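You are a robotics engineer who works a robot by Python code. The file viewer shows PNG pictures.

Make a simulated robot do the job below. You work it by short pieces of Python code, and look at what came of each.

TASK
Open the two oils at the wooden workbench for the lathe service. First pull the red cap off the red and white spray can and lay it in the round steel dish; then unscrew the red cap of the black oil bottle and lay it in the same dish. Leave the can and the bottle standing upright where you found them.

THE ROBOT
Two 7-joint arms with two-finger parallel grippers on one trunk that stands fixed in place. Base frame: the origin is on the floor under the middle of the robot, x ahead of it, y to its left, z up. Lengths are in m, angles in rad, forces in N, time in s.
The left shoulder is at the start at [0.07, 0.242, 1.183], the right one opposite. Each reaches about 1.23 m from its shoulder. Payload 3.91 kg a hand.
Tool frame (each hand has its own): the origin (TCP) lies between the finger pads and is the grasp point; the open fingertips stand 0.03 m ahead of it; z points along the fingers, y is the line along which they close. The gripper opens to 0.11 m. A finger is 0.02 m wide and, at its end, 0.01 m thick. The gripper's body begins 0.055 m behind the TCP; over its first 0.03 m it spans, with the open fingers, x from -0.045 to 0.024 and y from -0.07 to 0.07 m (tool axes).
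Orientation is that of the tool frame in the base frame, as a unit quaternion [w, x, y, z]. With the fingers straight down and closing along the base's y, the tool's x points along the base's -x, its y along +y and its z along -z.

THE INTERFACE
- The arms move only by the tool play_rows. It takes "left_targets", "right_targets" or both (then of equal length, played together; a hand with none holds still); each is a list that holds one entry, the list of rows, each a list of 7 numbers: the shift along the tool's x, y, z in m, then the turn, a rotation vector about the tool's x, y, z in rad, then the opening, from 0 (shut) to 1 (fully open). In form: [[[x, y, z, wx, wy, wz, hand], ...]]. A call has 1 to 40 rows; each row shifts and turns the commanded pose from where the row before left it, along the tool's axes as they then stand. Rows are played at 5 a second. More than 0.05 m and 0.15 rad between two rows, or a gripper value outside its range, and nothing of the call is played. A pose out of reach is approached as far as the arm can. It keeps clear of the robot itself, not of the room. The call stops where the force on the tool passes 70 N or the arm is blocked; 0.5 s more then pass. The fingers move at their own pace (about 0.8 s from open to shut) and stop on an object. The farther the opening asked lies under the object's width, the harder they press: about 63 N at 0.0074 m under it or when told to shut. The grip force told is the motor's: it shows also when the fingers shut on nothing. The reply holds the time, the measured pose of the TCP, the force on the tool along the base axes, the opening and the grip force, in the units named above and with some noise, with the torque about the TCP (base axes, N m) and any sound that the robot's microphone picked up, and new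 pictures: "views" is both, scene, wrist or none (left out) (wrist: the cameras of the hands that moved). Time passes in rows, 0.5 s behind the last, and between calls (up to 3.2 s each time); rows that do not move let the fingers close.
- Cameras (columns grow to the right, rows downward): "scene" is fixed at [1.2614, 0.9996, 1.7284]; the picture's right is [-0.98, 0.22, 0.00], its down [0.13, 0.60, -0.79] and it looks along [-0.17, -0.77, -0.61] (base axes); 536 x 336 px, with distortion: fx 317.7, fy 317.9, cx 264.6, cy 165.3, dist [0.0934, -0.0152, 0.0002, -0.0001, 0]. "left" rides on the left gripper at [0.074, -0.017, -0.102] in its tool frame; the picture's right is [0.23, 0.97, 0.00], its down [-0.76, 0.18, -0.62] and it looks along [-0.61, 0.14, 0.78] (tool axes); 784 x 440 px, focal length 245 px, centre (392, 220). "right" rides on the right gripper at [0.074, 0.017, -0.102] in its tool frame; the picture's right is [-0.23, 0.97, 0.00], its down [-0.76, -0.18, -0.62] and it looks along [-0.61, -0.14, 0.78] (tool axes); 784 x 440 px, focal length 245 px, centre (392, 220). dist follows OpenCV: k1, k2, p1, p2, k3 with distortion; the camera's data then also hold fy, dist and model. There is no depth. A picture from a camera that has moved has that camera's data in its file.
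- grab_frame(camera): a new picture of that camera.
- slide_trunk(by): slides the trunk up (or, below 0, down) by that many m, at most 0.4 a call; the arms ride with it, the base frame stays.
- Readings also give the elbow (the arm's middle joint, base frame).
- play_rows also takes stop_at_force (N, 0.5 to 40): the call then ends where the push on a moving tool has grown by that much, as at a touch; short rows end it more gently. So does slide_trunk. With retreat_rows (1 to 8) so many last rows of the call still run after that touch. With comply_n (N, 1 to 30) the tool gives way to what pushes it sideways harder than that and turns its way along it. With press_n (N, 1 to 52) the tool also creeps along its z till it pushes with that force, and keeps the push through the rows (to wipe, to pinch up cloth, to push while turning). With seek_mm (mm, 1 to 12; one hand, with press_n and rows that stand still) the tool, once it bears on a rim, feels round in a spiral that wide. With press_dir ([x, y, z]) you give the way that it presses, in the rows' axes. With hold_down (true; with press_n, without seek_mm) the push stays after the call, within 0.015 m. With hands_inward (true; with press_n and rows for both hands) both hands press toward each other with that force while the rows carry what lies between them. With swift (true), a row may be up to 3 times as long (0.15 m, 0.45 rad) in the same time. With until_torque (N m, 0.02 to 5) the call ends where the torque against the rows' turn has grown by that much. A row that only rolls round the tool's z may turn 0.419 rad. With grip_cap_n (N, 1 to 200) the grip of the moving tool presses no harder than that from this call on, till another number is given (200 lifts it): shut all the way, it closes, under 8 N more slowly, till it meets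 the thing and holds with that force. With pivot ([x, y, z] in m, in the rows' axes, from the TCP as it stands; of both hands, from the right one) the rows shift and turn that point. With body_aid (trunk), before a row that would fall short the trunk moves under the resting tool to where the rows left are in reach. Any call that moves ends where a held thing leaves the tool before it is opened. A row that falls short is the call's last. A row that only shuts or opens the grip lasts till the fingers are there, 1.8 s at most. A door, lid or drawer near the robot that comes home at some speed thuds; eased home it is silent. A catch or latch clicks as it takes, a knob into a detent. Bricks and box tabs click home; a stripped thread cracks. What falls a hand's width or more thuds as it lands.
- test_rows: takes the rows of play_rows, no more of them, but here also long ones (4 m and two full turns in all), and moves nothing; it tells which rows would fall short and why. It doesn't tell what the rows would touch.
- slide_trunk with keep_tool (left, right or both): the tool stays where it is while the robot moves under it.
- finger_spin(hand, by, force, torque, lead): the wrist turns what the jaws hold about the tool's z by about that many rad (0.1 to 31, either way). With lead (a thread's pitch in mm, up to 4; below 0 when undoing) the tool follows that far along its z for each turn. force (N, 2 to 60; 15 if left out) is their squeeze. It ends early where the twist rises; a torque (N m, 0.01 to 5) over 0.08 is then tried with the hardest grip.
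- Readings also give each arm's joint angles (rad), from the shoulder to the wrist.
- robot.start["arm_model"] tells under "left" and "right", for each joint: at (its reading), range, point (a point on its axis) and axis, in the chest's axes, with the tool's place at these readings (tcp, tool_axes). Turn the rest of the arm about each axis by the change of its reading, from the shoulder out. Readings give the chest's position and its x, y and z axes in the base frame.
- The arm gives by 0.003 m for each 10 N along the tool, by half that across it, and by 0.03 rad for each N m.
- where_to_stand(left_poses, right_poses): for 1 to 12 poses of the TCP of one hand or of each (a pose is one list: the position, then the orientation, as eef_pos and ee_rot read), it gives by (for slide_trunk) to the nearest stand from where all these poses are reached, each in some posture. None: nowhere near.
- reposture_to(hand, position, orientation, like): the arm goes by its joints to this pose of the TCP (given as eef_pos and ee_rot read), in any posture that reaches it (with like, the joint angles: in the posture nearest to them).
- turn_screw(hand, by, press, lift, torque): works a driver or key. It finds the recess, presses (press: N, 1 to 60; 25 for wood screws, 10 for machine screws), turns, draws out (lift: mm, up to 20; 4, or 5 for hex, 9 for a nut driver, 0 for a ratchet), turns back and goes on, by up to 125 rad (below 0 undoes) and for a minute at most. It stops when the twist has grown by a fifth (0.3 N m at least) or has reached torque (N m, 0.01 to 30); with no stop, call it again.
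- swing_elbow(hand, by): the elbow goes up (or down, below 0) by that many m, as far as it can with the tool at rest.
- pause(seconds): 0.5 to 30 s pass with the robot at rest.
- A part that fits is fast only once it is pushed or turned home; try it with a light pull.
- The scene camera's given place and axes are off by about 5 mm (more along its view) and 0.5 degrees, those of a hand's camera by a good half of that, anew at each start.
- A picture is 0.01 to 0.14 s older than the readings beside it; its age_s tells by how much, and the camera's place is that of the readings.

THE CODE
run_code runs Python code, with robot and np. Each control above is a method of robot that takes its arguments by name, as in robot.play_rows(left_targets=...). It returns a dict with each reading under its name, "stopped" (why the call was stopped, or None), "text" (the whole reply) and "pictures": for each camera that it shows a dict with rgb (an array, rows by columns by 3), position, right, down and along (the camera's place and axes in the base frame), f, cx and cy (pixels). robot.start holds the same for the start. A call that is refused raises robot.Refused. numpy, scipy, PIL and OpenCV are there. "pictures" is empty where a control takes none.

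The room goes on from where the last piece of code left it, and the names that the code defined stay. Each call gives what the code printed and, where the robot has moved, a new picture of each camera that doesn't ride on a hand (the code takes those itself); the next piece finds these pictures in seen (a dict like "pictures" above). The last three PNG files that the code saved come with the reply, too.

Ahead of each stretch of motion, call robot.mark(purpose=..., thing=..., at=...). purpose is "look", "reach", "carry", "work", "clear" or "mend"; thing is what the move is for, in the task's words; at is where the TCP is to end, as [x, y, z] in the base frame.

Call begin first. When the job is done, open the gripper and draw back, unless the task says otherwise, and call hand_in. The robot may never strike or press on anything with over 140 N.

Request:
begin()

```text
The code runs in /workdir/runs/start0.
time_s: 0.0
left_eef_pos: [0.7576, 0.267, 1.2695]
left_ee_rot: [-0.001, 0.0, 1.0, -0.001]
left_force: [-0.4, 0.7, 0.2]
left_wrist_torque: [-0.03, -0.02, 0.01]
left_finger_gap: 0.1099
left_grasp_force: 0.0
left_joint angles: [1.695, 0.82, -1.19, 1.733, -1.405, 2.014, -2.176]
left_elbow: [0.4581, 0.6159, 1.2453]
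right_eef_pos: [0.8143, -0.3546, 1.3347]
right_ee_rot: [0.0, 0.0, 1.0, 0.0]
right_force: [1.0, -0.5, -0.3]
right_wrist_torque: [0.0, 0.0, 0.0]
right_finger_gap: 0.1101
right_grasp_force: 0.0
right_joint angles: [1.883, 0.838, -1.363, 1.489, -1.388, 2.014, -2.428]
right_elbow: [0.4361, -0.6203, 1.3069]
trunk travel left (down, up): [-0.628, 0.312]
chest position: [0.0123, -0.0005, 1.1817]
chest axes: [[0.9999, 0.0002, -0.0101], [-0.0002, 1.0, 0.0003], [0.0101, -0.0003, 0.9999]]
at 0 s; pictures: scene
```

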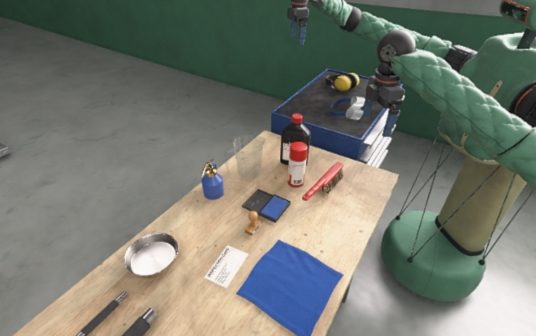

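```python
from PIL import Image
import cv2, json
print(robot.start.keys())
print(robot.start['arm_model'])
def save(p,name,s=1,box=None):
    im=Image.fromarray(p['rgb'])
    if box: im=im.crop(box)
    im=im.resize((int(im.width*s),int(im.height*s)),Image.BICUBIC); im.save(name)
r=robot.grab_frame(camera='scene'); print(r.keys(), r['text'])
S0=r['pictures']['scene']
print({k:v for k,v in S0.items() if k!='rgb'})
L0=robot.grab_frame(camera='left')['pictures']['left']
R0=robot.grab_frame(camera='right')['pictures']['right']
print({k:v for k,v in L0.items() if k!='rgb'})
print({k:v for k,v in R0.items() if k!='rgb'})
save(S0,'s0.png',3);save(L0,'l0.png',2);save(R0,'r0.png',2)
```

```text
dict_keys(['stopped', 'text', 'time_s', 'left_eef_pos', 'left_ee_rot', 'left_force', 'left_wrist_torque', 'left_finger_gap', 'left_grasp_force', 'left_joint angles', 'left_elbow', 'right_eef_pos', 'right_ee_rot', 'right_force', 'right_wrist_torque', 'right_finger_gap', 'right_grasp_force', 'right_joint angles', 'right_elbow', 'trunk travel left (down, up)', 'chest position', 'chest axes', 'pictures', 'arm_model'])
{'left': {'at': [1.69506, 0.82118, -1.19084, 1.73398, -1.40482, 2.01324, -2.1759], 'range': [[-1.15192, 2.96706], [-0.40143, 2.56563], [-2.56563, 2.56563], [0.03491, 2.51327], [-2.86234, 2.86234], [-2.00713, 2.00713], [-3.00197, 3.00197]], 'point': [[0.058, 0.1563, 0.0013], [0.058, 0.2429, 0.0013], [0.1675, 0.3616, 0.0161], [0.4463, 0.6152, 0.0676], [0.5556, 0.5195, 0.1436], [0.7274, 0.2673, 0.2923], [0.7284, 0.2673, 0.2373]], 'axis': [[0.0, -1.0, 0.0003], [-0.1341, 0.0003, 0.991], [-0.6752, -0.7319, -0.0911], [0.3935, -0.253, -0.8838], [-0.5059, 0.7431, -0.4379], [0.8221, 0.5691, 0.0161], [-0.0194, -0.0002, 0.9998]], 'slides': [False, False, False, False, False, False, False],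 'tcp': [0.731, 0.2673, 0.1023], 'tool_axes': [[-0.9998, -0.0004, -0.0194], [-0.0004, 1.0, 0.0002], [0.0194, 0.0002, -0.9998]]}, 'right': {'at': [1.88234, 0.83776, -1.3624, 1.48842, -1.38823, 2.01446, -2.42758], 'range': [[-1.15192, 2.96706], [-0.40143, 2.56563], [-2.56563, 2.56563], [0.03491, 2.51327], [-2.86234, 2.86234], [-2.00713, 2.00713], [-3.00197, 3.00197]], 'point': [[0.058, -0.1555, 0.0014], [0.058, -0.2421, 0.0014], [0.161, -0.3627, 0.0358], [0.4244, -0.6197, 0.1318], [0.5537, -0.5547, 0.209], [0.7827, -0.354, 0.359], [0.7838, -0.354, 0.304]], 'axis': [[0.0, -1.0, 0.0003], [0.3163, -0.0003, -0.9487], [0.6348, -0.7431, 0.2118], [-0.4553, -0.1381, 0.8796], [0.6745, 0.5914, 0.442], [-0.6542, 0.7562, -0.0134], [0.0195, -0.0008, -0.9998]], 'slides': [False, False, False, False, False, False, False], 'tcp': [0.7864, -0.3541, 0.169], 'tool_axes': [[-0.9998, 0.0008, -0.0195], [0.0008, 1.0, -0.0008], [0.0195, -0.0008, -0.9998]]}}
dict_keys(['stopped', 'text', 'taken', 'pictures']) taken
{'position': array([1.2614, 0.9996, 1.7284]), 'right': array([-0.9755,  0.2201,  0.    ]), 'down': array([ 0.1345,  0.5961, -0.7915]), 'along': array([-0.1742, -0.7721, -0.6111]), 'f': 317.7, 'cx': 264.6, 'cy': 165.3, 'fy': 317.9, 'dist': array([ 0.0934, -0.0152,  0.0002, -0.0001,  0.    ]), 'model': 'radial', 'age_s': 0.037}
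{'position': array([0.6845, 0.2502, 1.3704]), 'right': array([-2.281e-01,  9.736e-01, -2.000e-04]), 'down': array([0.7623, 0.1787, 0.6221]), 'along': array([ 0.6057,  0.1417, -0.7829]), 'f': 245.0, 'cx': 392.0, 'cy': 220.0, 'age_s': 0.043}
{'position': array([ 0.7399, -0.3387,  1.438 ]), 'right': array([2.279e-01, 9.737e-01, 6.000e-04]), 'down': array([ 0.7618, -0.1786,  0.6227]), 'along': array([ 0.6064, -0.1414, -0.7825]), 'f': 245.0, 'cx': 392.0, 'cy': 220.0, 'age_s': 0.049}
at 0 s; pictures: s0.png, l0.png, r0.png
```

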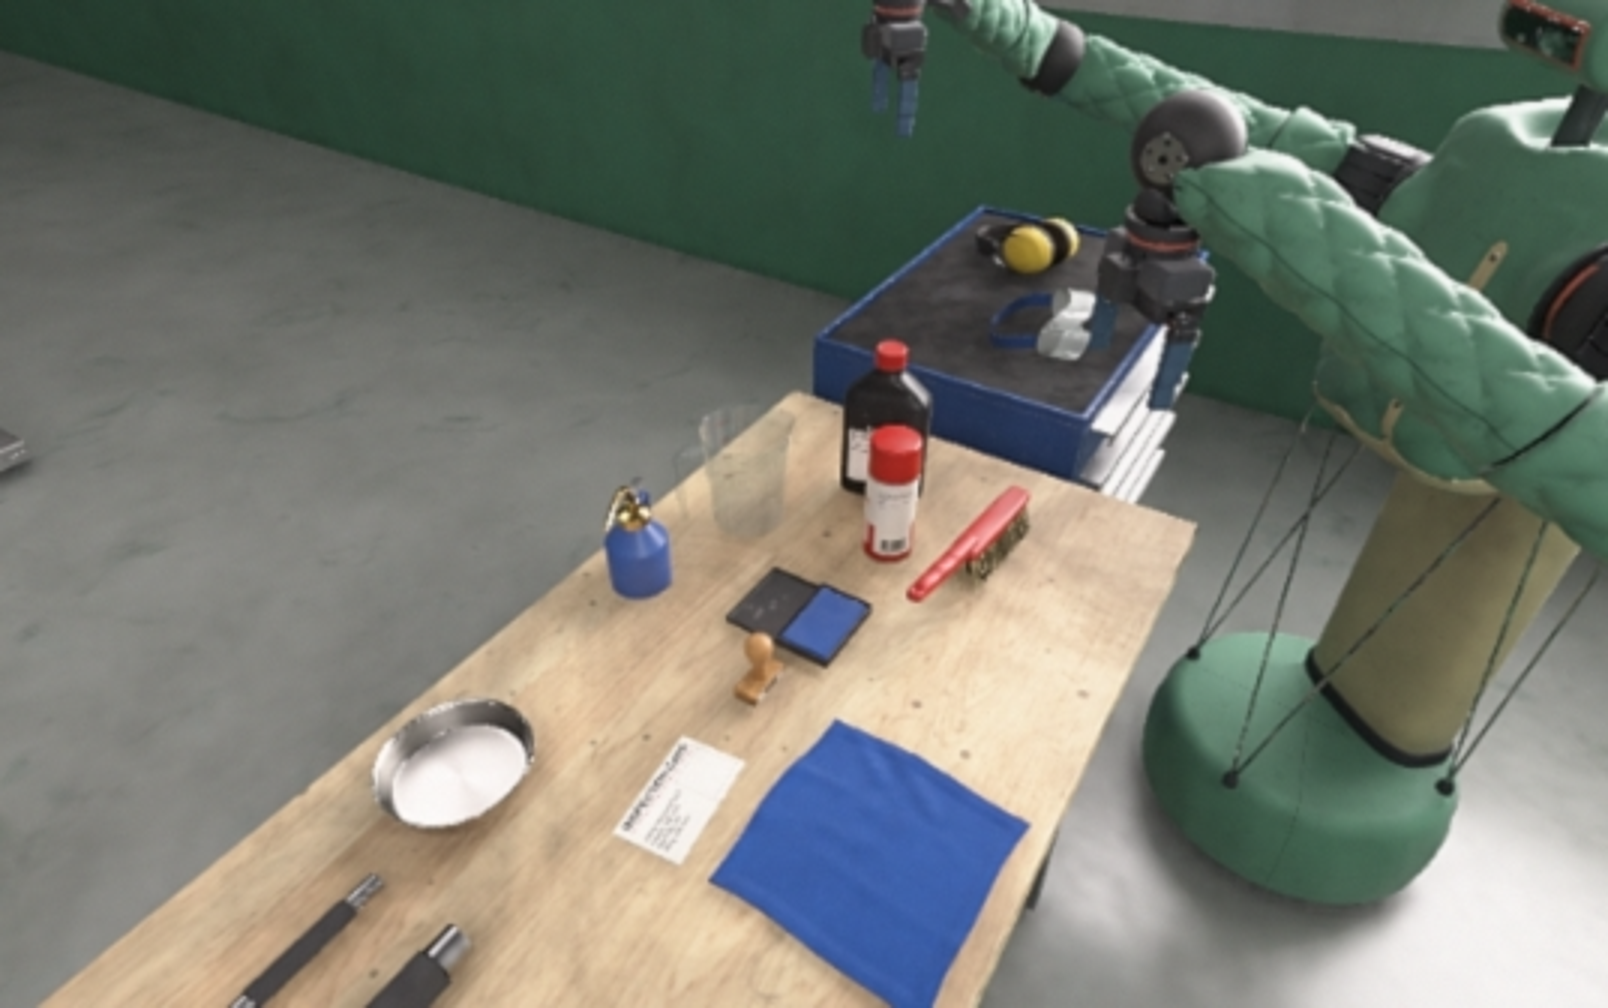

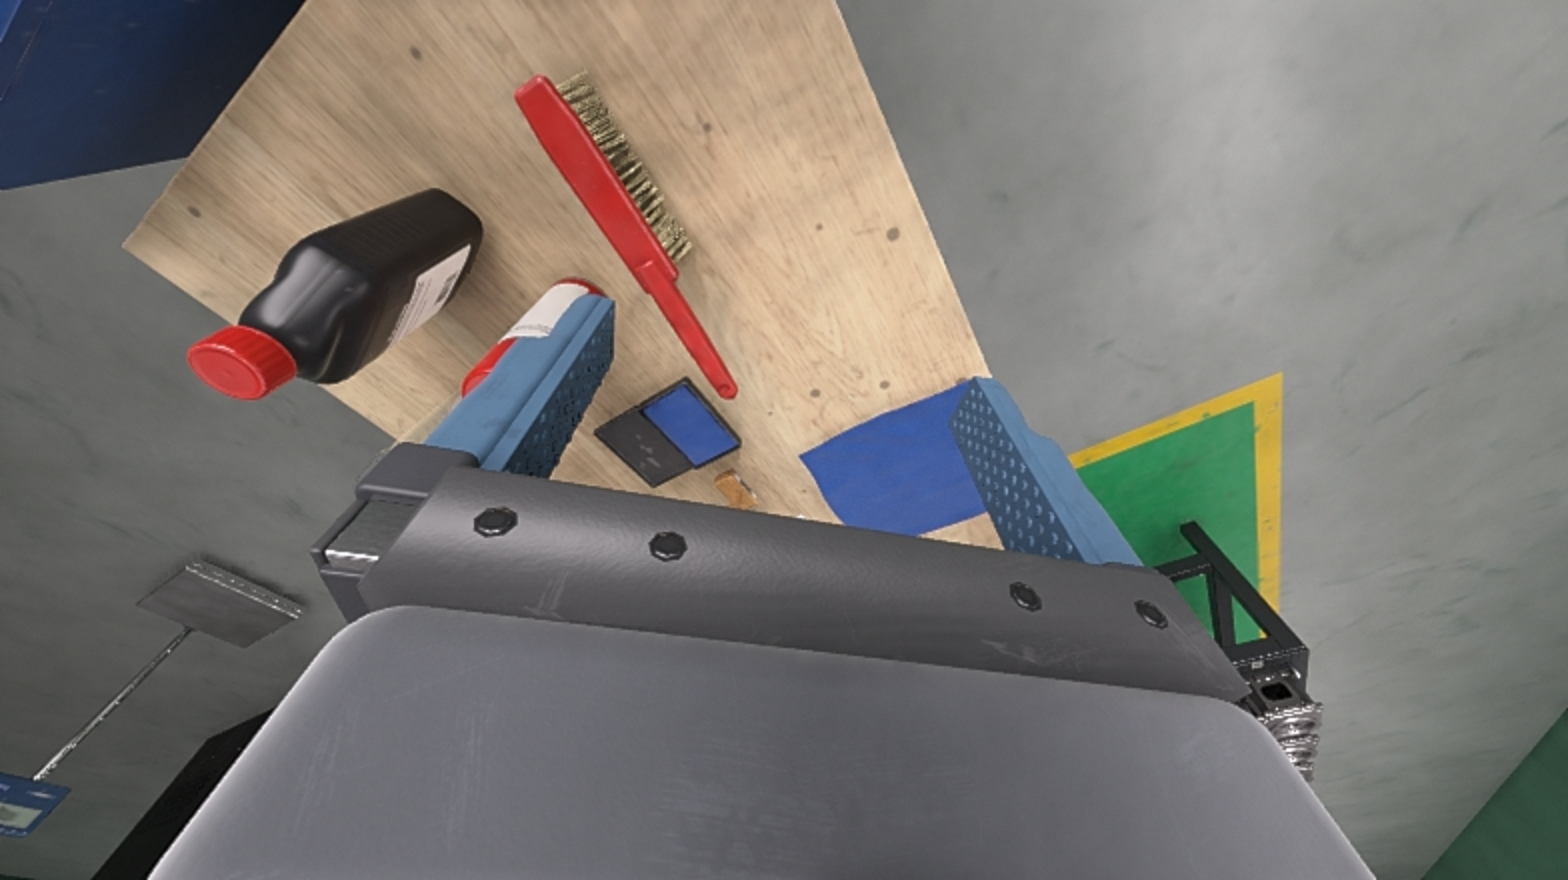

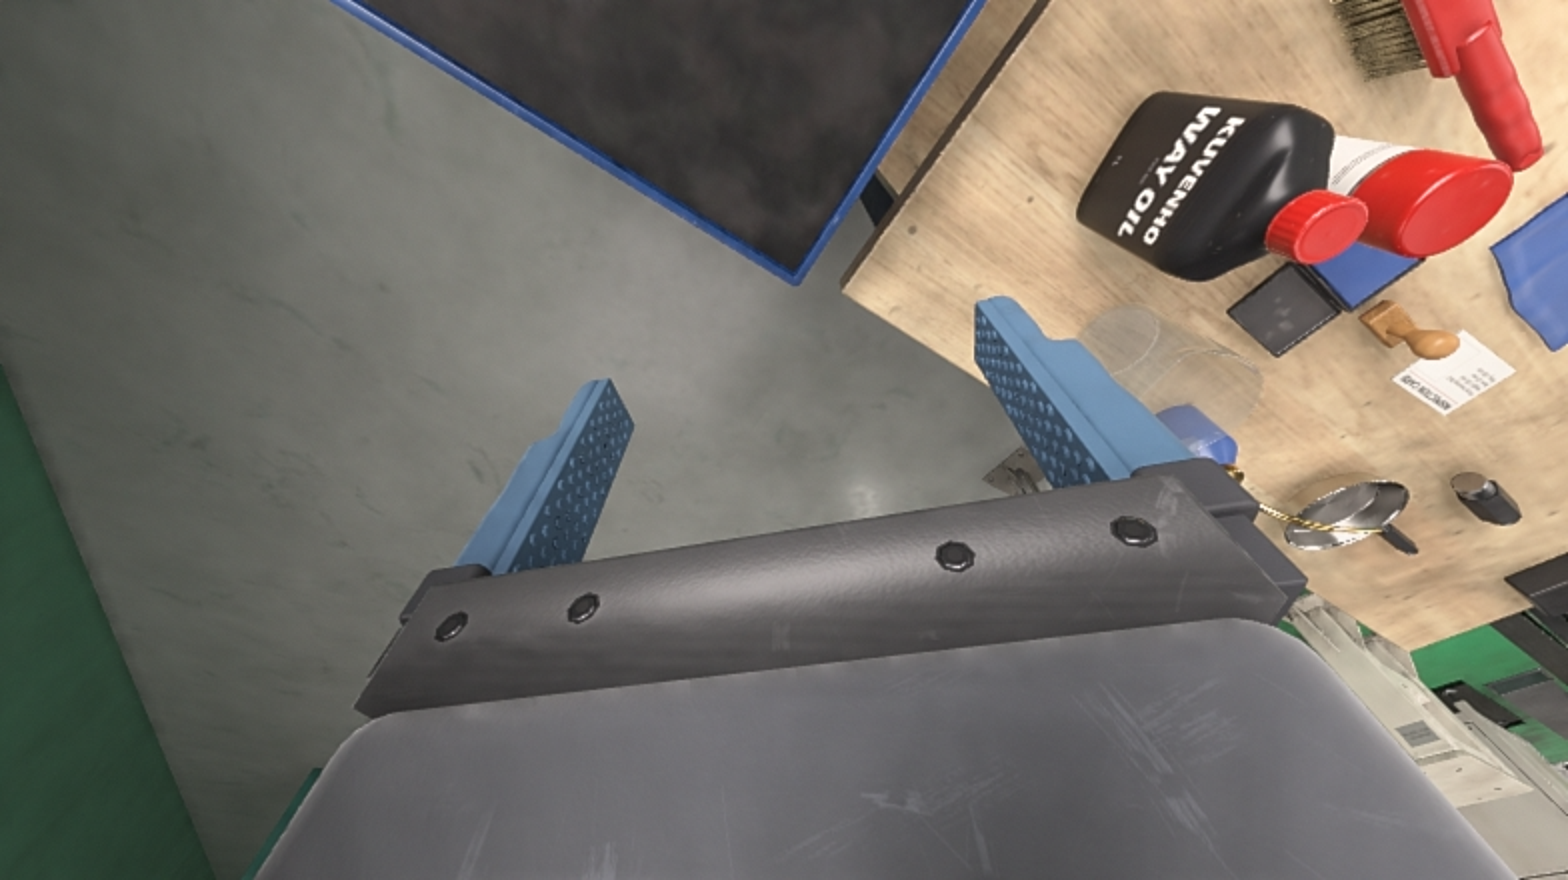

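```python
def avg(cam,n=6):
    ps=[robot.grab_frame(camera=cam)['pictures'][cam] for _ in range(n)]
    p=dict(ps[0]); p['rgb']=np.mean([q['rgb'].astype(float) for q in ps],0).round().astype(np.uint8)
    for k in ['position','right','down','along']: p[k]=np.mean([q[k] for q in ps],0)
    return p
S0=avg('scene');L0=avg('left');R0=avg('right')
from PIL import ImageDraw
def crop(p,name,box,s,step=10,pts=None):
    im=Image.fromarray(p['rgb']).crop(box); im=im.resize((im.width*s,im.height*s),Image.BICUBIC)
    d=ImageDraw.Draw(im)
    for u in range((box[0]//step+1)*step,box[2],step):
        x=(u-box[0]+.5)*s; d.line([(x,0),(x,8)],fill=(255,255,0)); d.text((x+2,8),str(u),fill=(255,255,0))
    for v in range((box[1]//step+1)*step,box[3],step):
        y=(v-box[1]+.5)*s; d.line([(0,y),(8,y)],fill=(255,255,0)); d.text((10,y-5),str(v),fill=(255,255,0))
    if pts is not None:
        for q in pts:
            x=(q[0]-box[0]+.5)*s;y=(q[1]-box[1]+.5)*s; d.ellipse([x-1,y-1,x+1,y+1],fill=(0,255,0))
    im.save(name)
def ray(p,u,v):
    if 'dist' in p:
        K=np.array([[p['f'],0,p['cx']],[0,p['fy'],p['cy']],[0,0,1]])
        x,y=cv2.undistortPoints(np.array([[[u,v]]],float),K,p['dist'])[0,0]
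    else: x=(u-p['cx'])/p['f'];y=(v-p['cy'])/p['f']
    d=x*p['right']+y*p['down']+p['along']; return np.array(p['position']),d/np.linalg.norm(d)
def proj(p,P):
    P=np.atleast_2d(P)-p['position']
    c=np.stack([P@p['right'],P@p['down'],P@p['along']],1)
    if 'dist' in p:
        K=np.array([[p['f'],0,p['cx']],[0,p['fy'],p['cy']],[0,0,1]])
        return cv2.projectPoints(c,np.zeros(3),np.zeros(3),K,p['dist'])[0][:,0]
    return np.stack([c[:,0]/c[:,2]*p['f']+p['cx'],c[:,1]/c[:,2]*p['f']+p['cy']],1)
def tri(*obs):
    A=np.zeros((3,3));b=np.zeros(3);rs=[ray(*o) for o in obs]
    for o,d in rs:
        M=np.eye(3)-np.outer(d,d);A+=M;b+=M@o
    X=np.linalg.solve(A,b)
    return X.round(4),[round(float(np.linalg.norm(np.cross(X-o,d))),4) for o,d in rs]
def onz(p,u,v,z):
    o,d=ray(p,u,v);return (o+d*(z-o[2])/d[2]).round(4)
crop(S0,'a.png',(220,100,360,220),9)
crop(L0,'b.png',(50,20,390,260),4,20)
crop(R0,'c.png',(480,0,784,290),4,20)
```

```text
at 0 s; pictures: a.png, b.png, c.png
```

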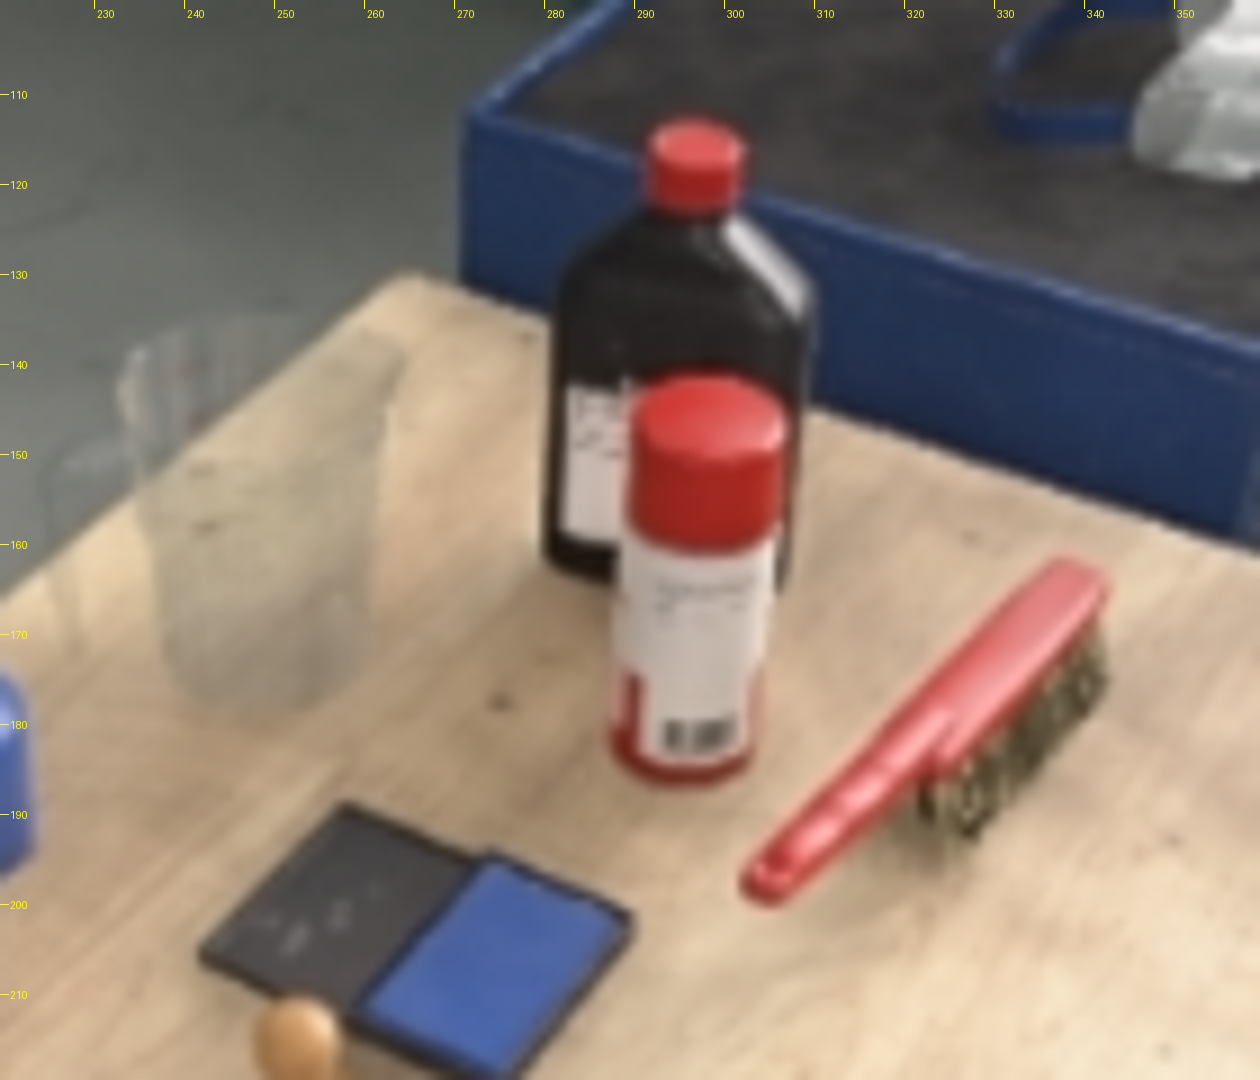

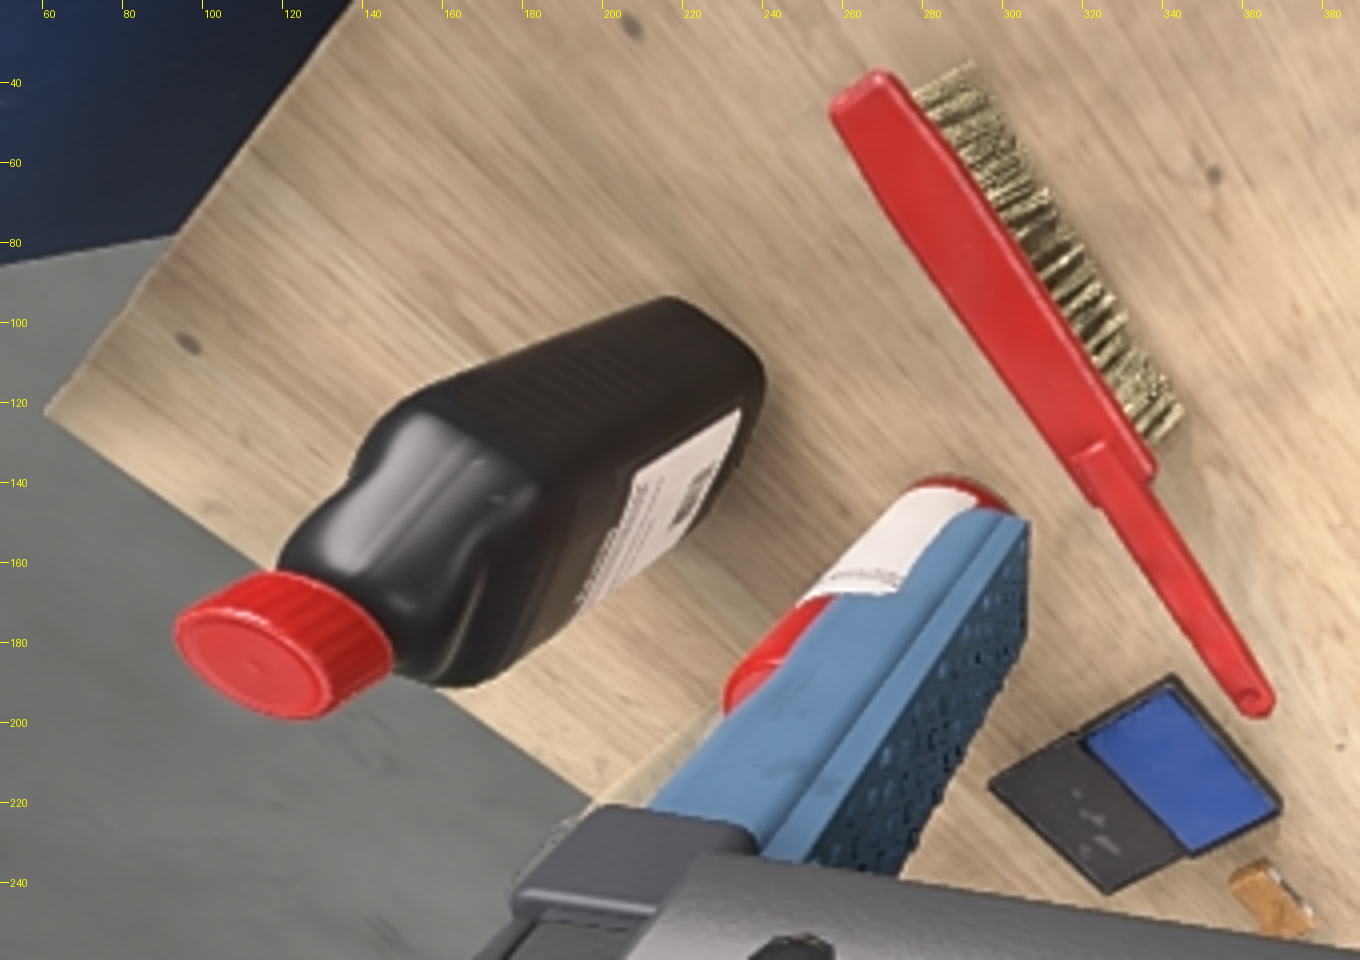

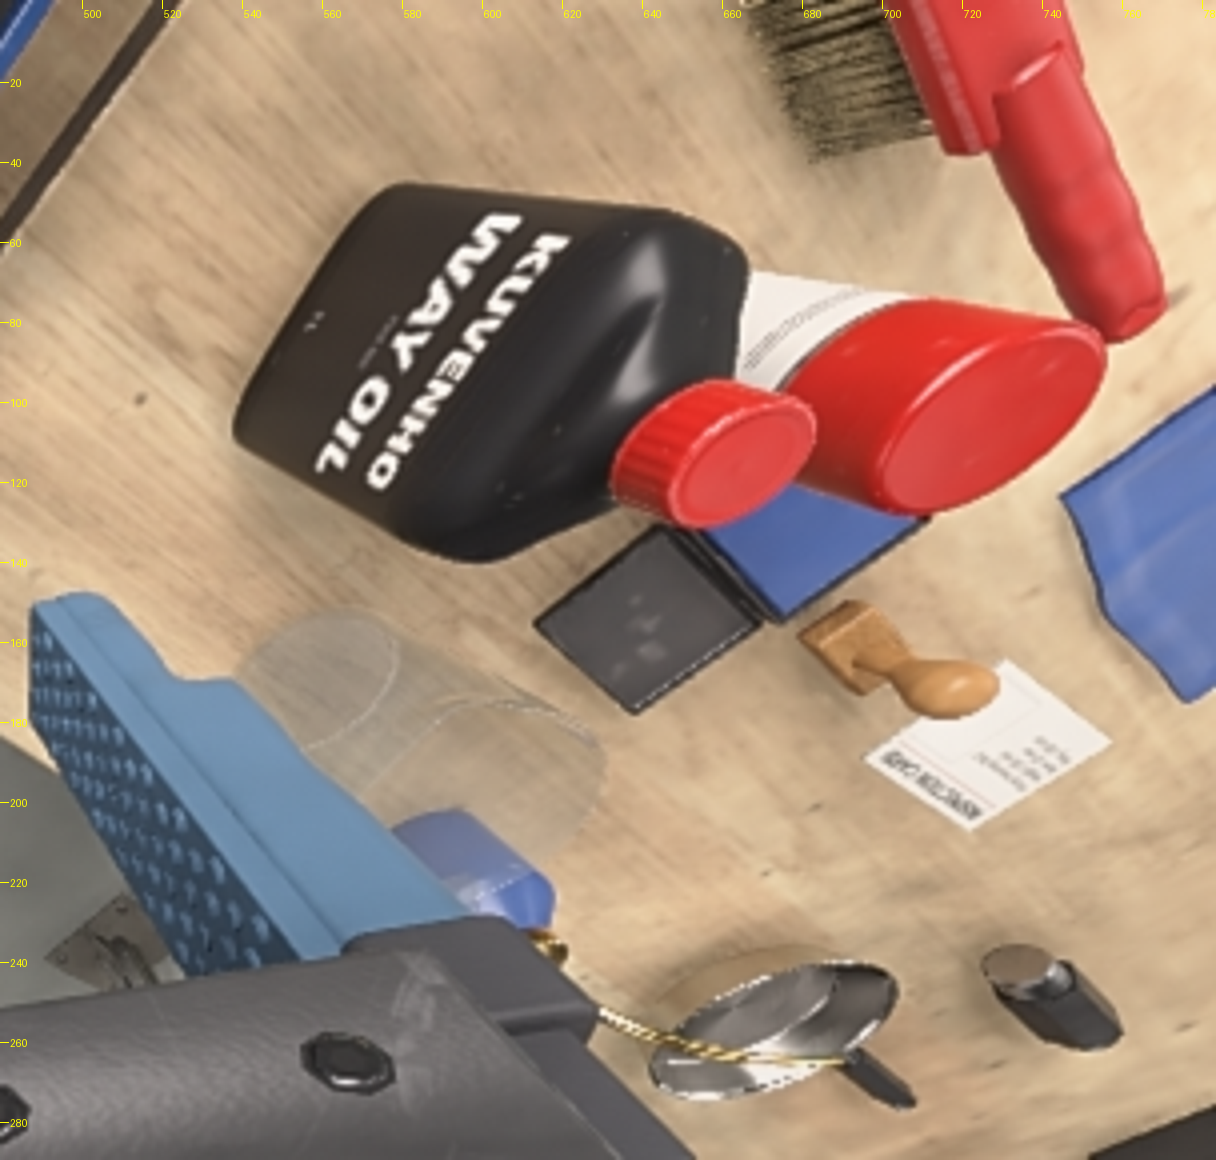

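```python
s=lambda x,y:(S0,220+x/9-.5,100+y/9-.5)
l=lambda x,y:(L0,50+x/4-.5,20+y/4-.5)
r_=lambda x,y:(R0,480+x/4-.5,y/4-.5)
s3=lambda x,y:(S0,x/3-.5,y/3-.5)
l2=lambda x,y:(L0,x/2-.5,y/2-.5)
r2=lambda x,y:(R0,x/2-.5,y/2-.5)
print('bcap',tri(s(696,146),l(252,666),r_(743,460)), tri(l(252,666),r_(743,460)))
print('ccap',tri(s(710,415),r_(990,418)))
print('corner',tri(s(405,270),l(45,412),r2(842,290)))
print('pad1',tri(s(345,803),l(990,785),r_(535,625)))
print('pad2',tri(s(199,955),l(1108,893),r_(635,712)))
print('cloth',tri(s3(838,720),l2(801,455),r_(1061,495)))
print('card',tri(s3(684,737),r_(864,758)),tri(s3(614,833),r_(971,830)),tri(s3(680,864),r_(1112,741)),tri(s3(745,762),r_(1006,660)))
print('brush tip',tri(s(765,880),l(1252,700),r_(1135,320)))
print('stamp',tri(s(298,1040),r_(950,688)))
print('dish',tri(s3(454,763),r_(774,1030)))
print('brush end',tri(s(1085,568),l(857,90)))
print('cab corner',tri(s(470,108),r2(797,282)))
crop(S0,'a.png',(110,140,250,290),8)
```

```text
bcap (array([ 0.8997, -0.0339,  1.1258]), [0.0034, 0.003, 0.0014]) (array([ 0.9001, -0.0322,  1.1233]), [0.0005, 0.0005])
ccap (array([0.9284, 0.089 , 1.0764]), [0.0013, 0.0013])
corner (array([ 0.9623, -0.3232,  0.9008]), [0.004, 0.0041, 0.0028])
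pad1 (array([1.0852, 0.1054, 0.906 ]), [0.0042, 0.0048, 0.0019])
pad2 (array([1.1602, 0.1812, 0.9063]), [0.0039, 0.0043, 0.0009])
cloth (array([1.0675, 0.3558, 0.9031]), [0.0032, 0.0052, 0.0027])
card (array([1.233 , 0.3374, 0.903 ]), [0.0004, 0.0004]) (array([1.3127, 0.4352, 0.904 ]), [0.0003, 0.0003]) (array([1.2543, 0.4816, 0.9034]), [0.0009, 0.0009]) (array([1.175 , 0.3835, 0.9032]), [0.0009, 0.0009])
brush tip (array([0.9499, 0.251 , 0.9702]), [0.0027, 0.0038, 0.0014])
stamp (array([1.1391, 0.2839, 0.9627]), [0.0011, 0.0011])
dish (array([1.4549, 0.3482, 0.9405]), [0.0027, 0.0027])
brush end (array([0.744 , 0.0818, 0.96  ]), [0.0036, 0.0036])
cab corner (array([ 0.9142, -0.3679,  0.9745]), [0.0026, 0.0026])
at 0 s; pictures: a.png
```

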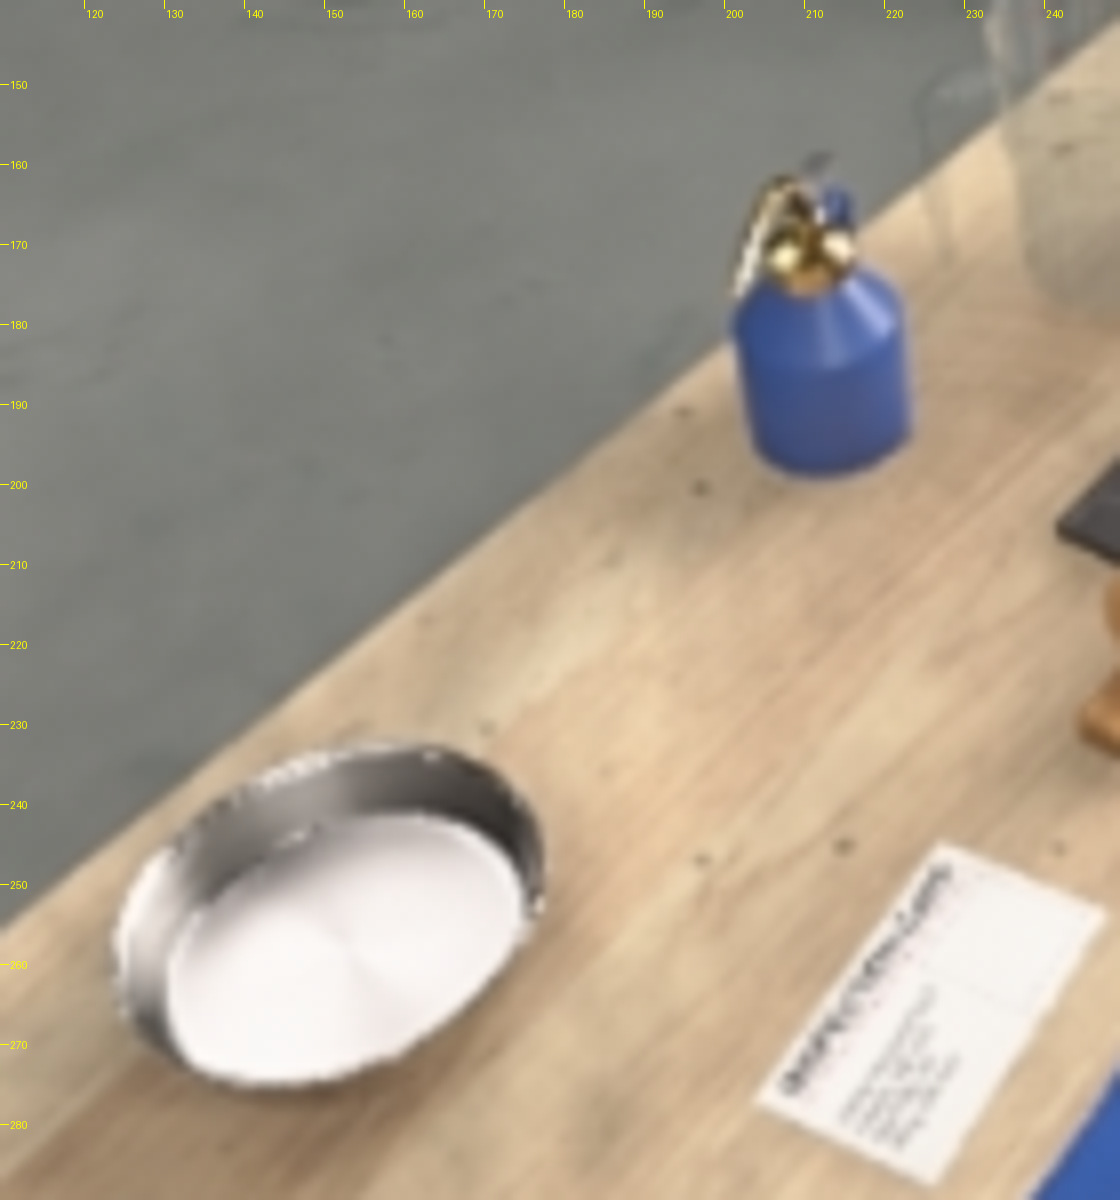

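```python
from scipy.spatial.transform import Rotation as Rot
def quat(R):
    q=Rot.from_matrix(R).as_quat(); return [q[3],q[0],q[1],q[2]]
def mat(q): return Rot.from_quat([q[1],q[2],q[3],q[0]]).as_matrix()
def ori(yaw,pitch,roll=0):
    # z along heading yaw, pitched down by pitch (90 = straight down); roll 0: y to the left
    yaw,pitch,roll=np.radians([yaw,pitch,roll])
    z=np.array([np.cos(yaw)*np.cos(pitch),np.sin(yaw)*np.cos(pitch),-np.sin(pitch)])
    y=np.array([-np.sin(yaw),np.cos(yaw),0]);x=np.cross(y,z)
    return np.stack([x,y,z],1)@Rot.from_rotvec([0,0,roll]).as_matrix()
for x in [1.1,1.2,1.25,1.28,1.3,1.35,1.4,1.45]:
    for pit in [0,30,60,90]:
        try:
            r=robot.where_to_stand(left_poses=[[x,0.34,0.97]+quat(ori(4,pit))])
            print(x,pit,r['text'])
        except robot.Refused as e: print(x,pit,e)
for px in [(113,945),(545,880),(400,740),(260,1085),(450,1015),(200,820)]:
    print(onz(S0,110+px[0]/8-.5,140+px[1]/8-.5,0.938))
save(S0,'a.png',3)
crop(S0,'b.png',(300,50,420,180),8)
```

```text
1.1 0 by: -0.1
1.1 30 by: 0.0
1.1 60 by: 0.0
1.1 90 by: None
1.2 0 by: -0.1
1.2 30 by: 0.0
1.2 60 by: None
1.2 90 by: None
1.25 0 by: None
1.25 30 by: None
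1.25 60 by: None
1.25 90 by: None
1.28 0 by: None
1.28 30 by: None
1.28 60 by: None
1.28 90 by: None
1.3 0 by: None
1.3 30 by: None
1.3 60 by: None
1.3 90 by: None
1.35 0 by: None
1.35 30 by: None
1.35 60 by: None
1.35 90 by: None
1.4 0 by: None
1.4 30 by: None
1.4 60 by: None
1.4 90 by: None
1.45 0 by: None
1.45 30 by: None
1.45 60 by: None
1.45 90 by: None
[1.5325 0.3389 0.938 ]
[1.3818 0.3467 0.938 ]
[1.4368 0.2646 0.938 ]
[1.4766 0.4112 0.938 ]
[1.4144 0.3982 0.938 ]
[1.5083 0.2873 0.938 ]
at 0 s; pictures: scene, a.png, b.png
```

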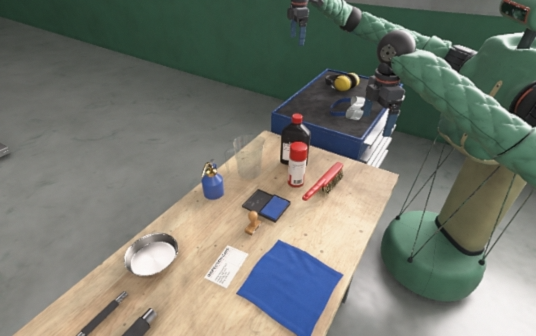

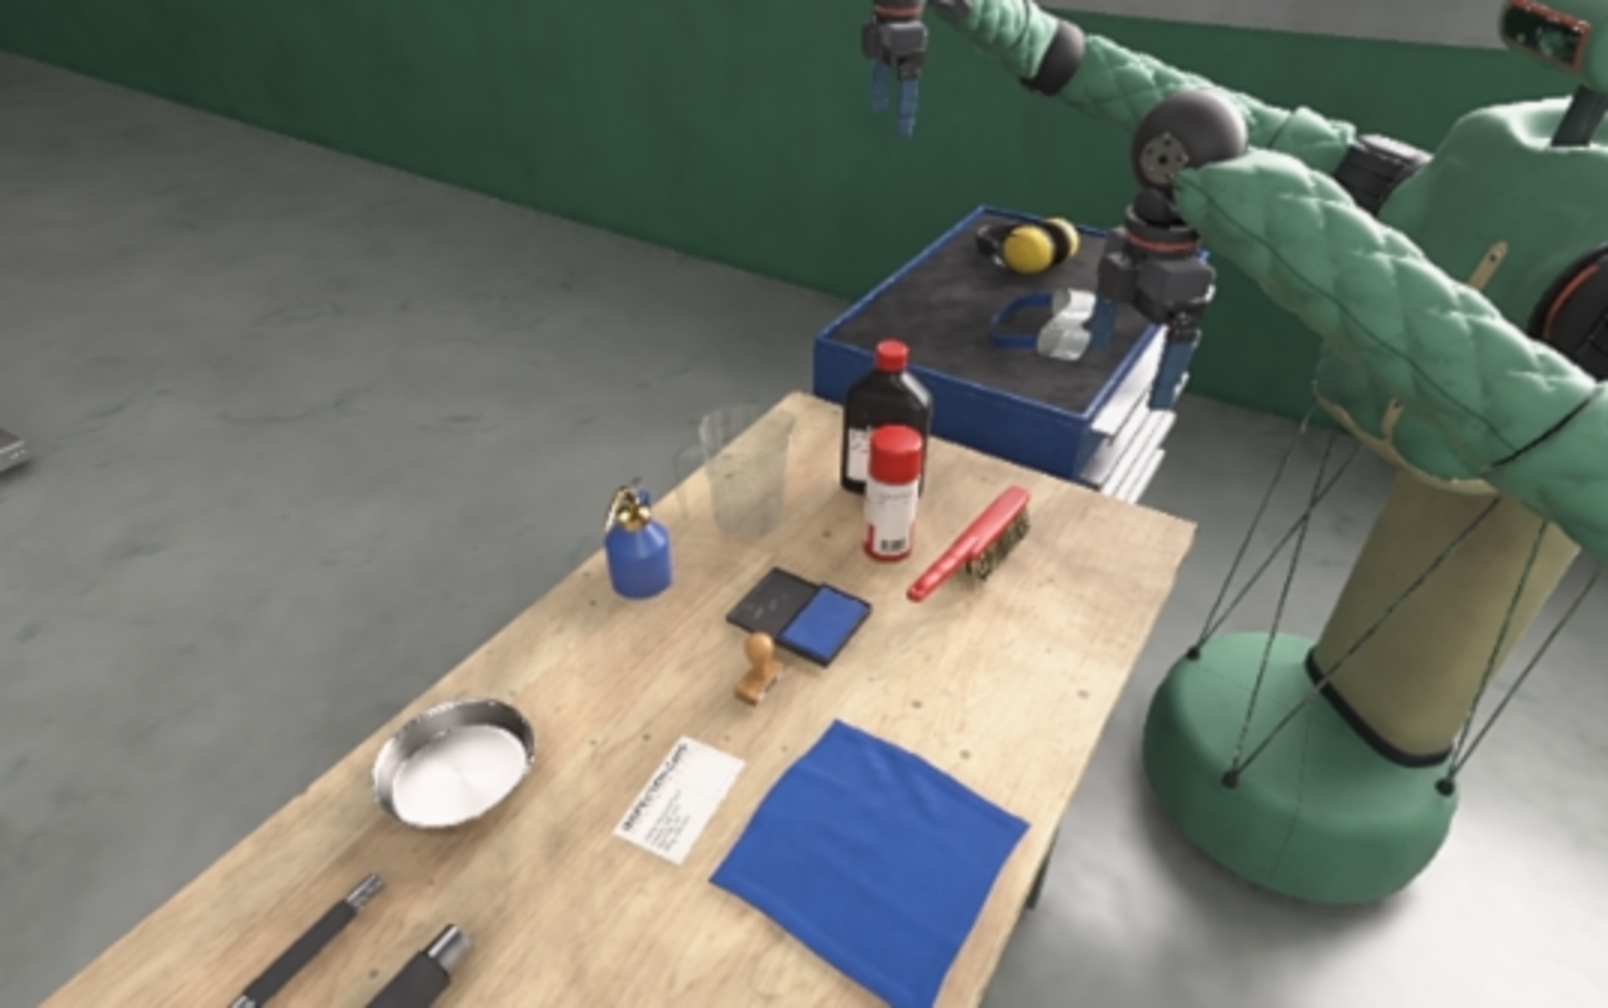

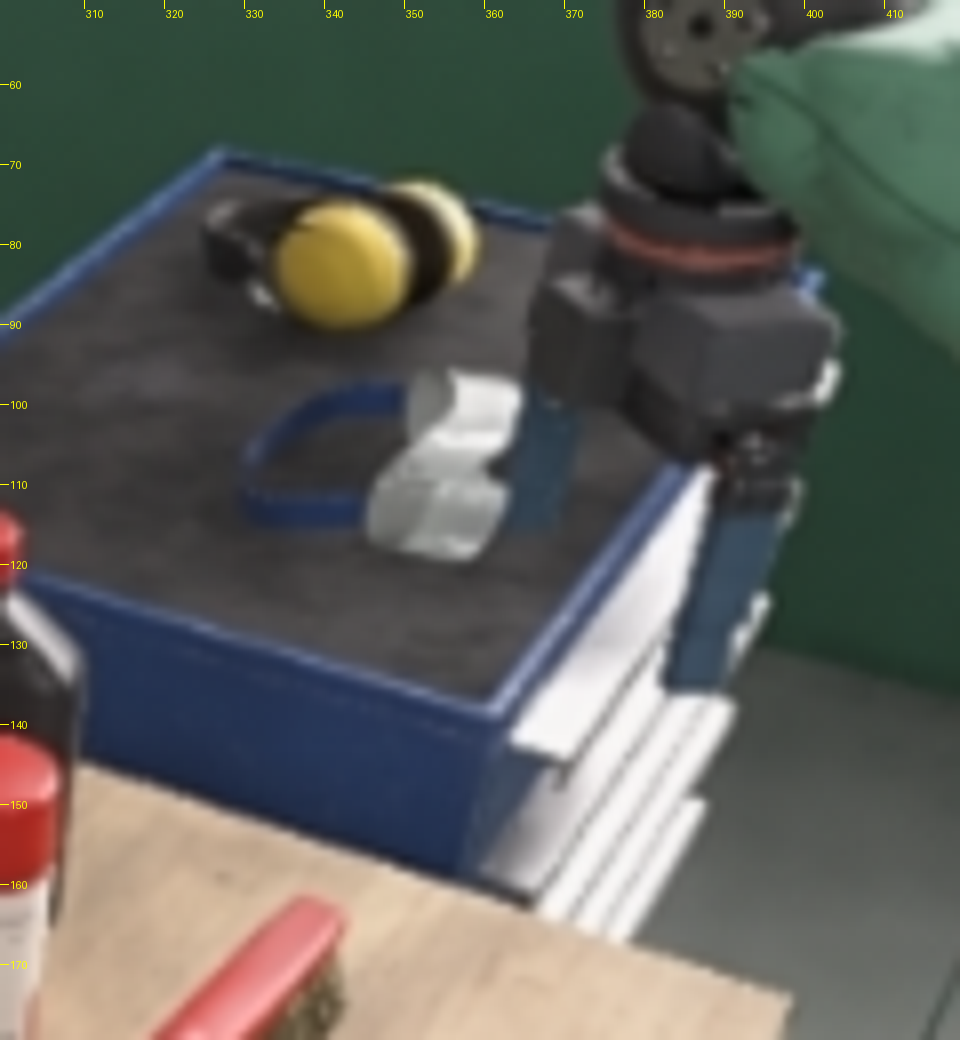

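```python
cur={'left':(np.array(robot.start['left_eef_pos']),mat(robot.start['left_ee_rot'])),
     'right':(np.array(robot.start['right_eef_pos']),mat(robot.start['right_ee_rot']))}
def row(a,b,g):
    return list(a[1].T@(b[0]-a[0]))+list(Rot.from_matrix(a[1].T@b[1]).as_rotvec())+[g]
for P,o in [([1.43,0.34,0.97],(4,10)),([1.43,0.34,1.18],(4,0)),([1.29,0.34,1.18],(4,0)),([1.26,0.34,1.18],(4,0)),([1.24,0.34,1.18],(4,0)),([1.22,0.34,0.97],(4,20)),([1.2,0.34,0.97],(4,30))]:
    r=robot.test_rows(left_targets=[[row(cur['left'],(np.array(P),ori(*o)),1)]])
    print(P,o,r['text']);print()
print(r.keys())
print([m for m in dir(robot) if not m.startswith('_')])
```

```text
[1.43, 0.34, 0.97] (4, 10) left hand would fall short: row 1 (row 1: the arm is stretched; short by 0.167 m and 0.314 rad; no clear posture reaches the last pose from here; with body_aid the robot looks for a place from which the rows are in reach)

[1.43, 0.34, 1.18] (4, 0) left hand would fall short: row 1 (row 1: joint 7 at its end (1 is at the shoulder); short by 0.143 m and 0.332 rad; no clear posture reaches the last pose from here; with body_aid the robot looks for a place from which the rows are in reach)

[1.29, 0.34, 1.18] (4, 0) left hand would fall short: row 1 (row 1: joint 5 at its end (1 is at the shoulder); short by 0.025 m and 0.07 rad; another posture of the arm reaches the last pose; with body_aid the robot looks for a place from which the rows are in reach)

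[1.26, 0.34, 1.18] (4, 0) left hand would fall short: row 1 (row 1: joint 5 at its end (1 is at the shoulder); short by 0.034 m and 0.105 rad; another posture of the arm reaches the last pose; with body_aid the robot looks for a place from which the rows are in reach)

[1.24, 0.34, 1.18] (4, 0) left hand would fall short: row 1 (row 1: joint 5 at its end (1 is at the shoulder); short by 0.034 m and 0.105 rad; another posture of the arm reaches the last pose; with body_aid the robot looks for a place from which the rows are in reach)

[1.22, 0.34, 0.97] (4, 20) every row is in reach

[1.2, 0.34, 0.97] (4, 30) every row is in reach

dict_keys(['stopped', 'text', 'every row is in reach', 'pictures'])
['Refused', 'start']
at 0 s; pictures: scene
```

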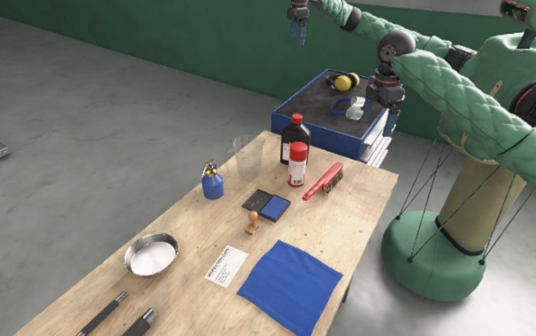

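```python
sd=lambda x,y:(S0,110+x/8-.5,140+y/8-.5)
print('spout tip',tri(sd(738,295),r_(845,1060)))
print('oilcan head',tri(sd(810,255),r_(548,945)))
print('oilcan base',onz(*sd(832,425),0.902))
print('jug base',onz(*s(265,655),0.902),onz(*r_(315,680),0.902))
print('can base',onz(*s(682,740),0.902))
print('bottle base R',[onz(*r_(*p),0.902) for p in [(385,187),(235,430),(300,300)]])
print('bottle base L',[onz(*l(*p),0.902) for p in [(668,297),(720,320),(762,362),(760,420),(700,525)]])
print('bristle base L',[onz(*l(*p),0.902) for p in [(972,62),(1186,412)]])
print('bristle base R',[onz(*r_(*p),0.902) for p in [(812,162)]])
print('bristle base S',[onz(*s(*p),0.902) for p in [(1108,685),(972,838)]])
print('stamp base',[onz(*r_(*p),0.902) for p in [(800,635),(848,602)]],[onz(*s3(*p),0.902) for p in [(752,707),(782,672),(735,695)]])
# top-down maps
def ortho(p,z,x0=0.5,x1=1.6,y0=-0.35,y1=0.6,res=0.001):
    xs=np.arange(x1,x0,-res);ys=np.arange(y1,y0,-res)
    X,Y=np.meshgrid(xs,ys,indexing='ij')
    uv=proj(p,np.stack([X.ravel(),Y.ravel(),np.full(X.size,z)],1)).reshape(X.shape+(2,)).astype(np.float32)
    im=Image.fromarray(cv2.remap(p['rgb'],uv[...,0],uv[...,1],cv2.INTER_CUBIC))
    d=ImageDraw.Draw(im,'RGBA'); st=0.1 if res>=0.0008 else 0.02 if res<0.00035 else 0.05
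    for x in np.arange(np.ceil(x0/st)*st,x1,st):
        v=(x1-x)/res;d.line([(0,v),(im.width,v)],fill=(0,255,0,70));d.text((2,v),'%.2f'%x,fill=(0,255,0))
    for y in np.arange(np.ceil(y0/st)*st,y1,st):
        u=(y1-y)/res;d.line([(u,0),(u,im.height)],fill=(0,255,0,70));d.text((u,2),'%.2f'%y,fill=(0,255,0))
    return im
ortho(S0,0.903).save('a.png');ortho(R0,0.903).save('b.png');ortho(L0,0.958,0.68,1.02,0.0,0.32,0.0003).save('c.png')
```

```text
spout tip (array([1.2834, 0.1986, 1.0838]), [0.0012, 0.0012])
oilcan head (array([1.2486, 0.0896, 1.0089]), [0.0066, 0.0066])
oilcan base [1.2538 0.079  0.902 ]
jug base [ 1.0994 -0.0127  0.902 ] [ 1.0955 -0.0113  0.902 ]
can base [0.9301 0.0868 0.902 ]
bottle base R [array([ 0.8437, -0.0253,  0.902 ]), array([ 0.9359, -0.0769,  0.902 ]), array([ 0.8819, -0.0546,  0.902 ])]
bottle base L [array([ 0.8442, -0.0248,  0.902 ]), array([ 0.8489, -0.0045,  0.902 ]), array([0.8631, 0.0109, 0.902 ]), array([0.8903, 0.0063, 0.902 ]), array([ 0.9514, -0.0305,  0.902 ])]
bristle base L [array([0.7304, 0.1049, 0.902 ]), array([0.8414, 0.1992, 0.902 ])]
bristle base R [array([0.877 , 0.1562, 0.902 ])]
bristle base S [array([0.7317, 0.0921, 0.902 ]), array([0.8292, 0.1745, 0.902 ])]
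stamp base [array([1.1292, 0.2587, 0.902 ]), array([1.1126, 0.2756, 0.902 ])] [array([1.1553, 0.3129, 0.902 ]), array([1.1125, 0.2707, 0.902 ]), array([1.1707, 0.292 , 0.902 ])]
at 0 s; pictures: a.png, b.png, c.png
```

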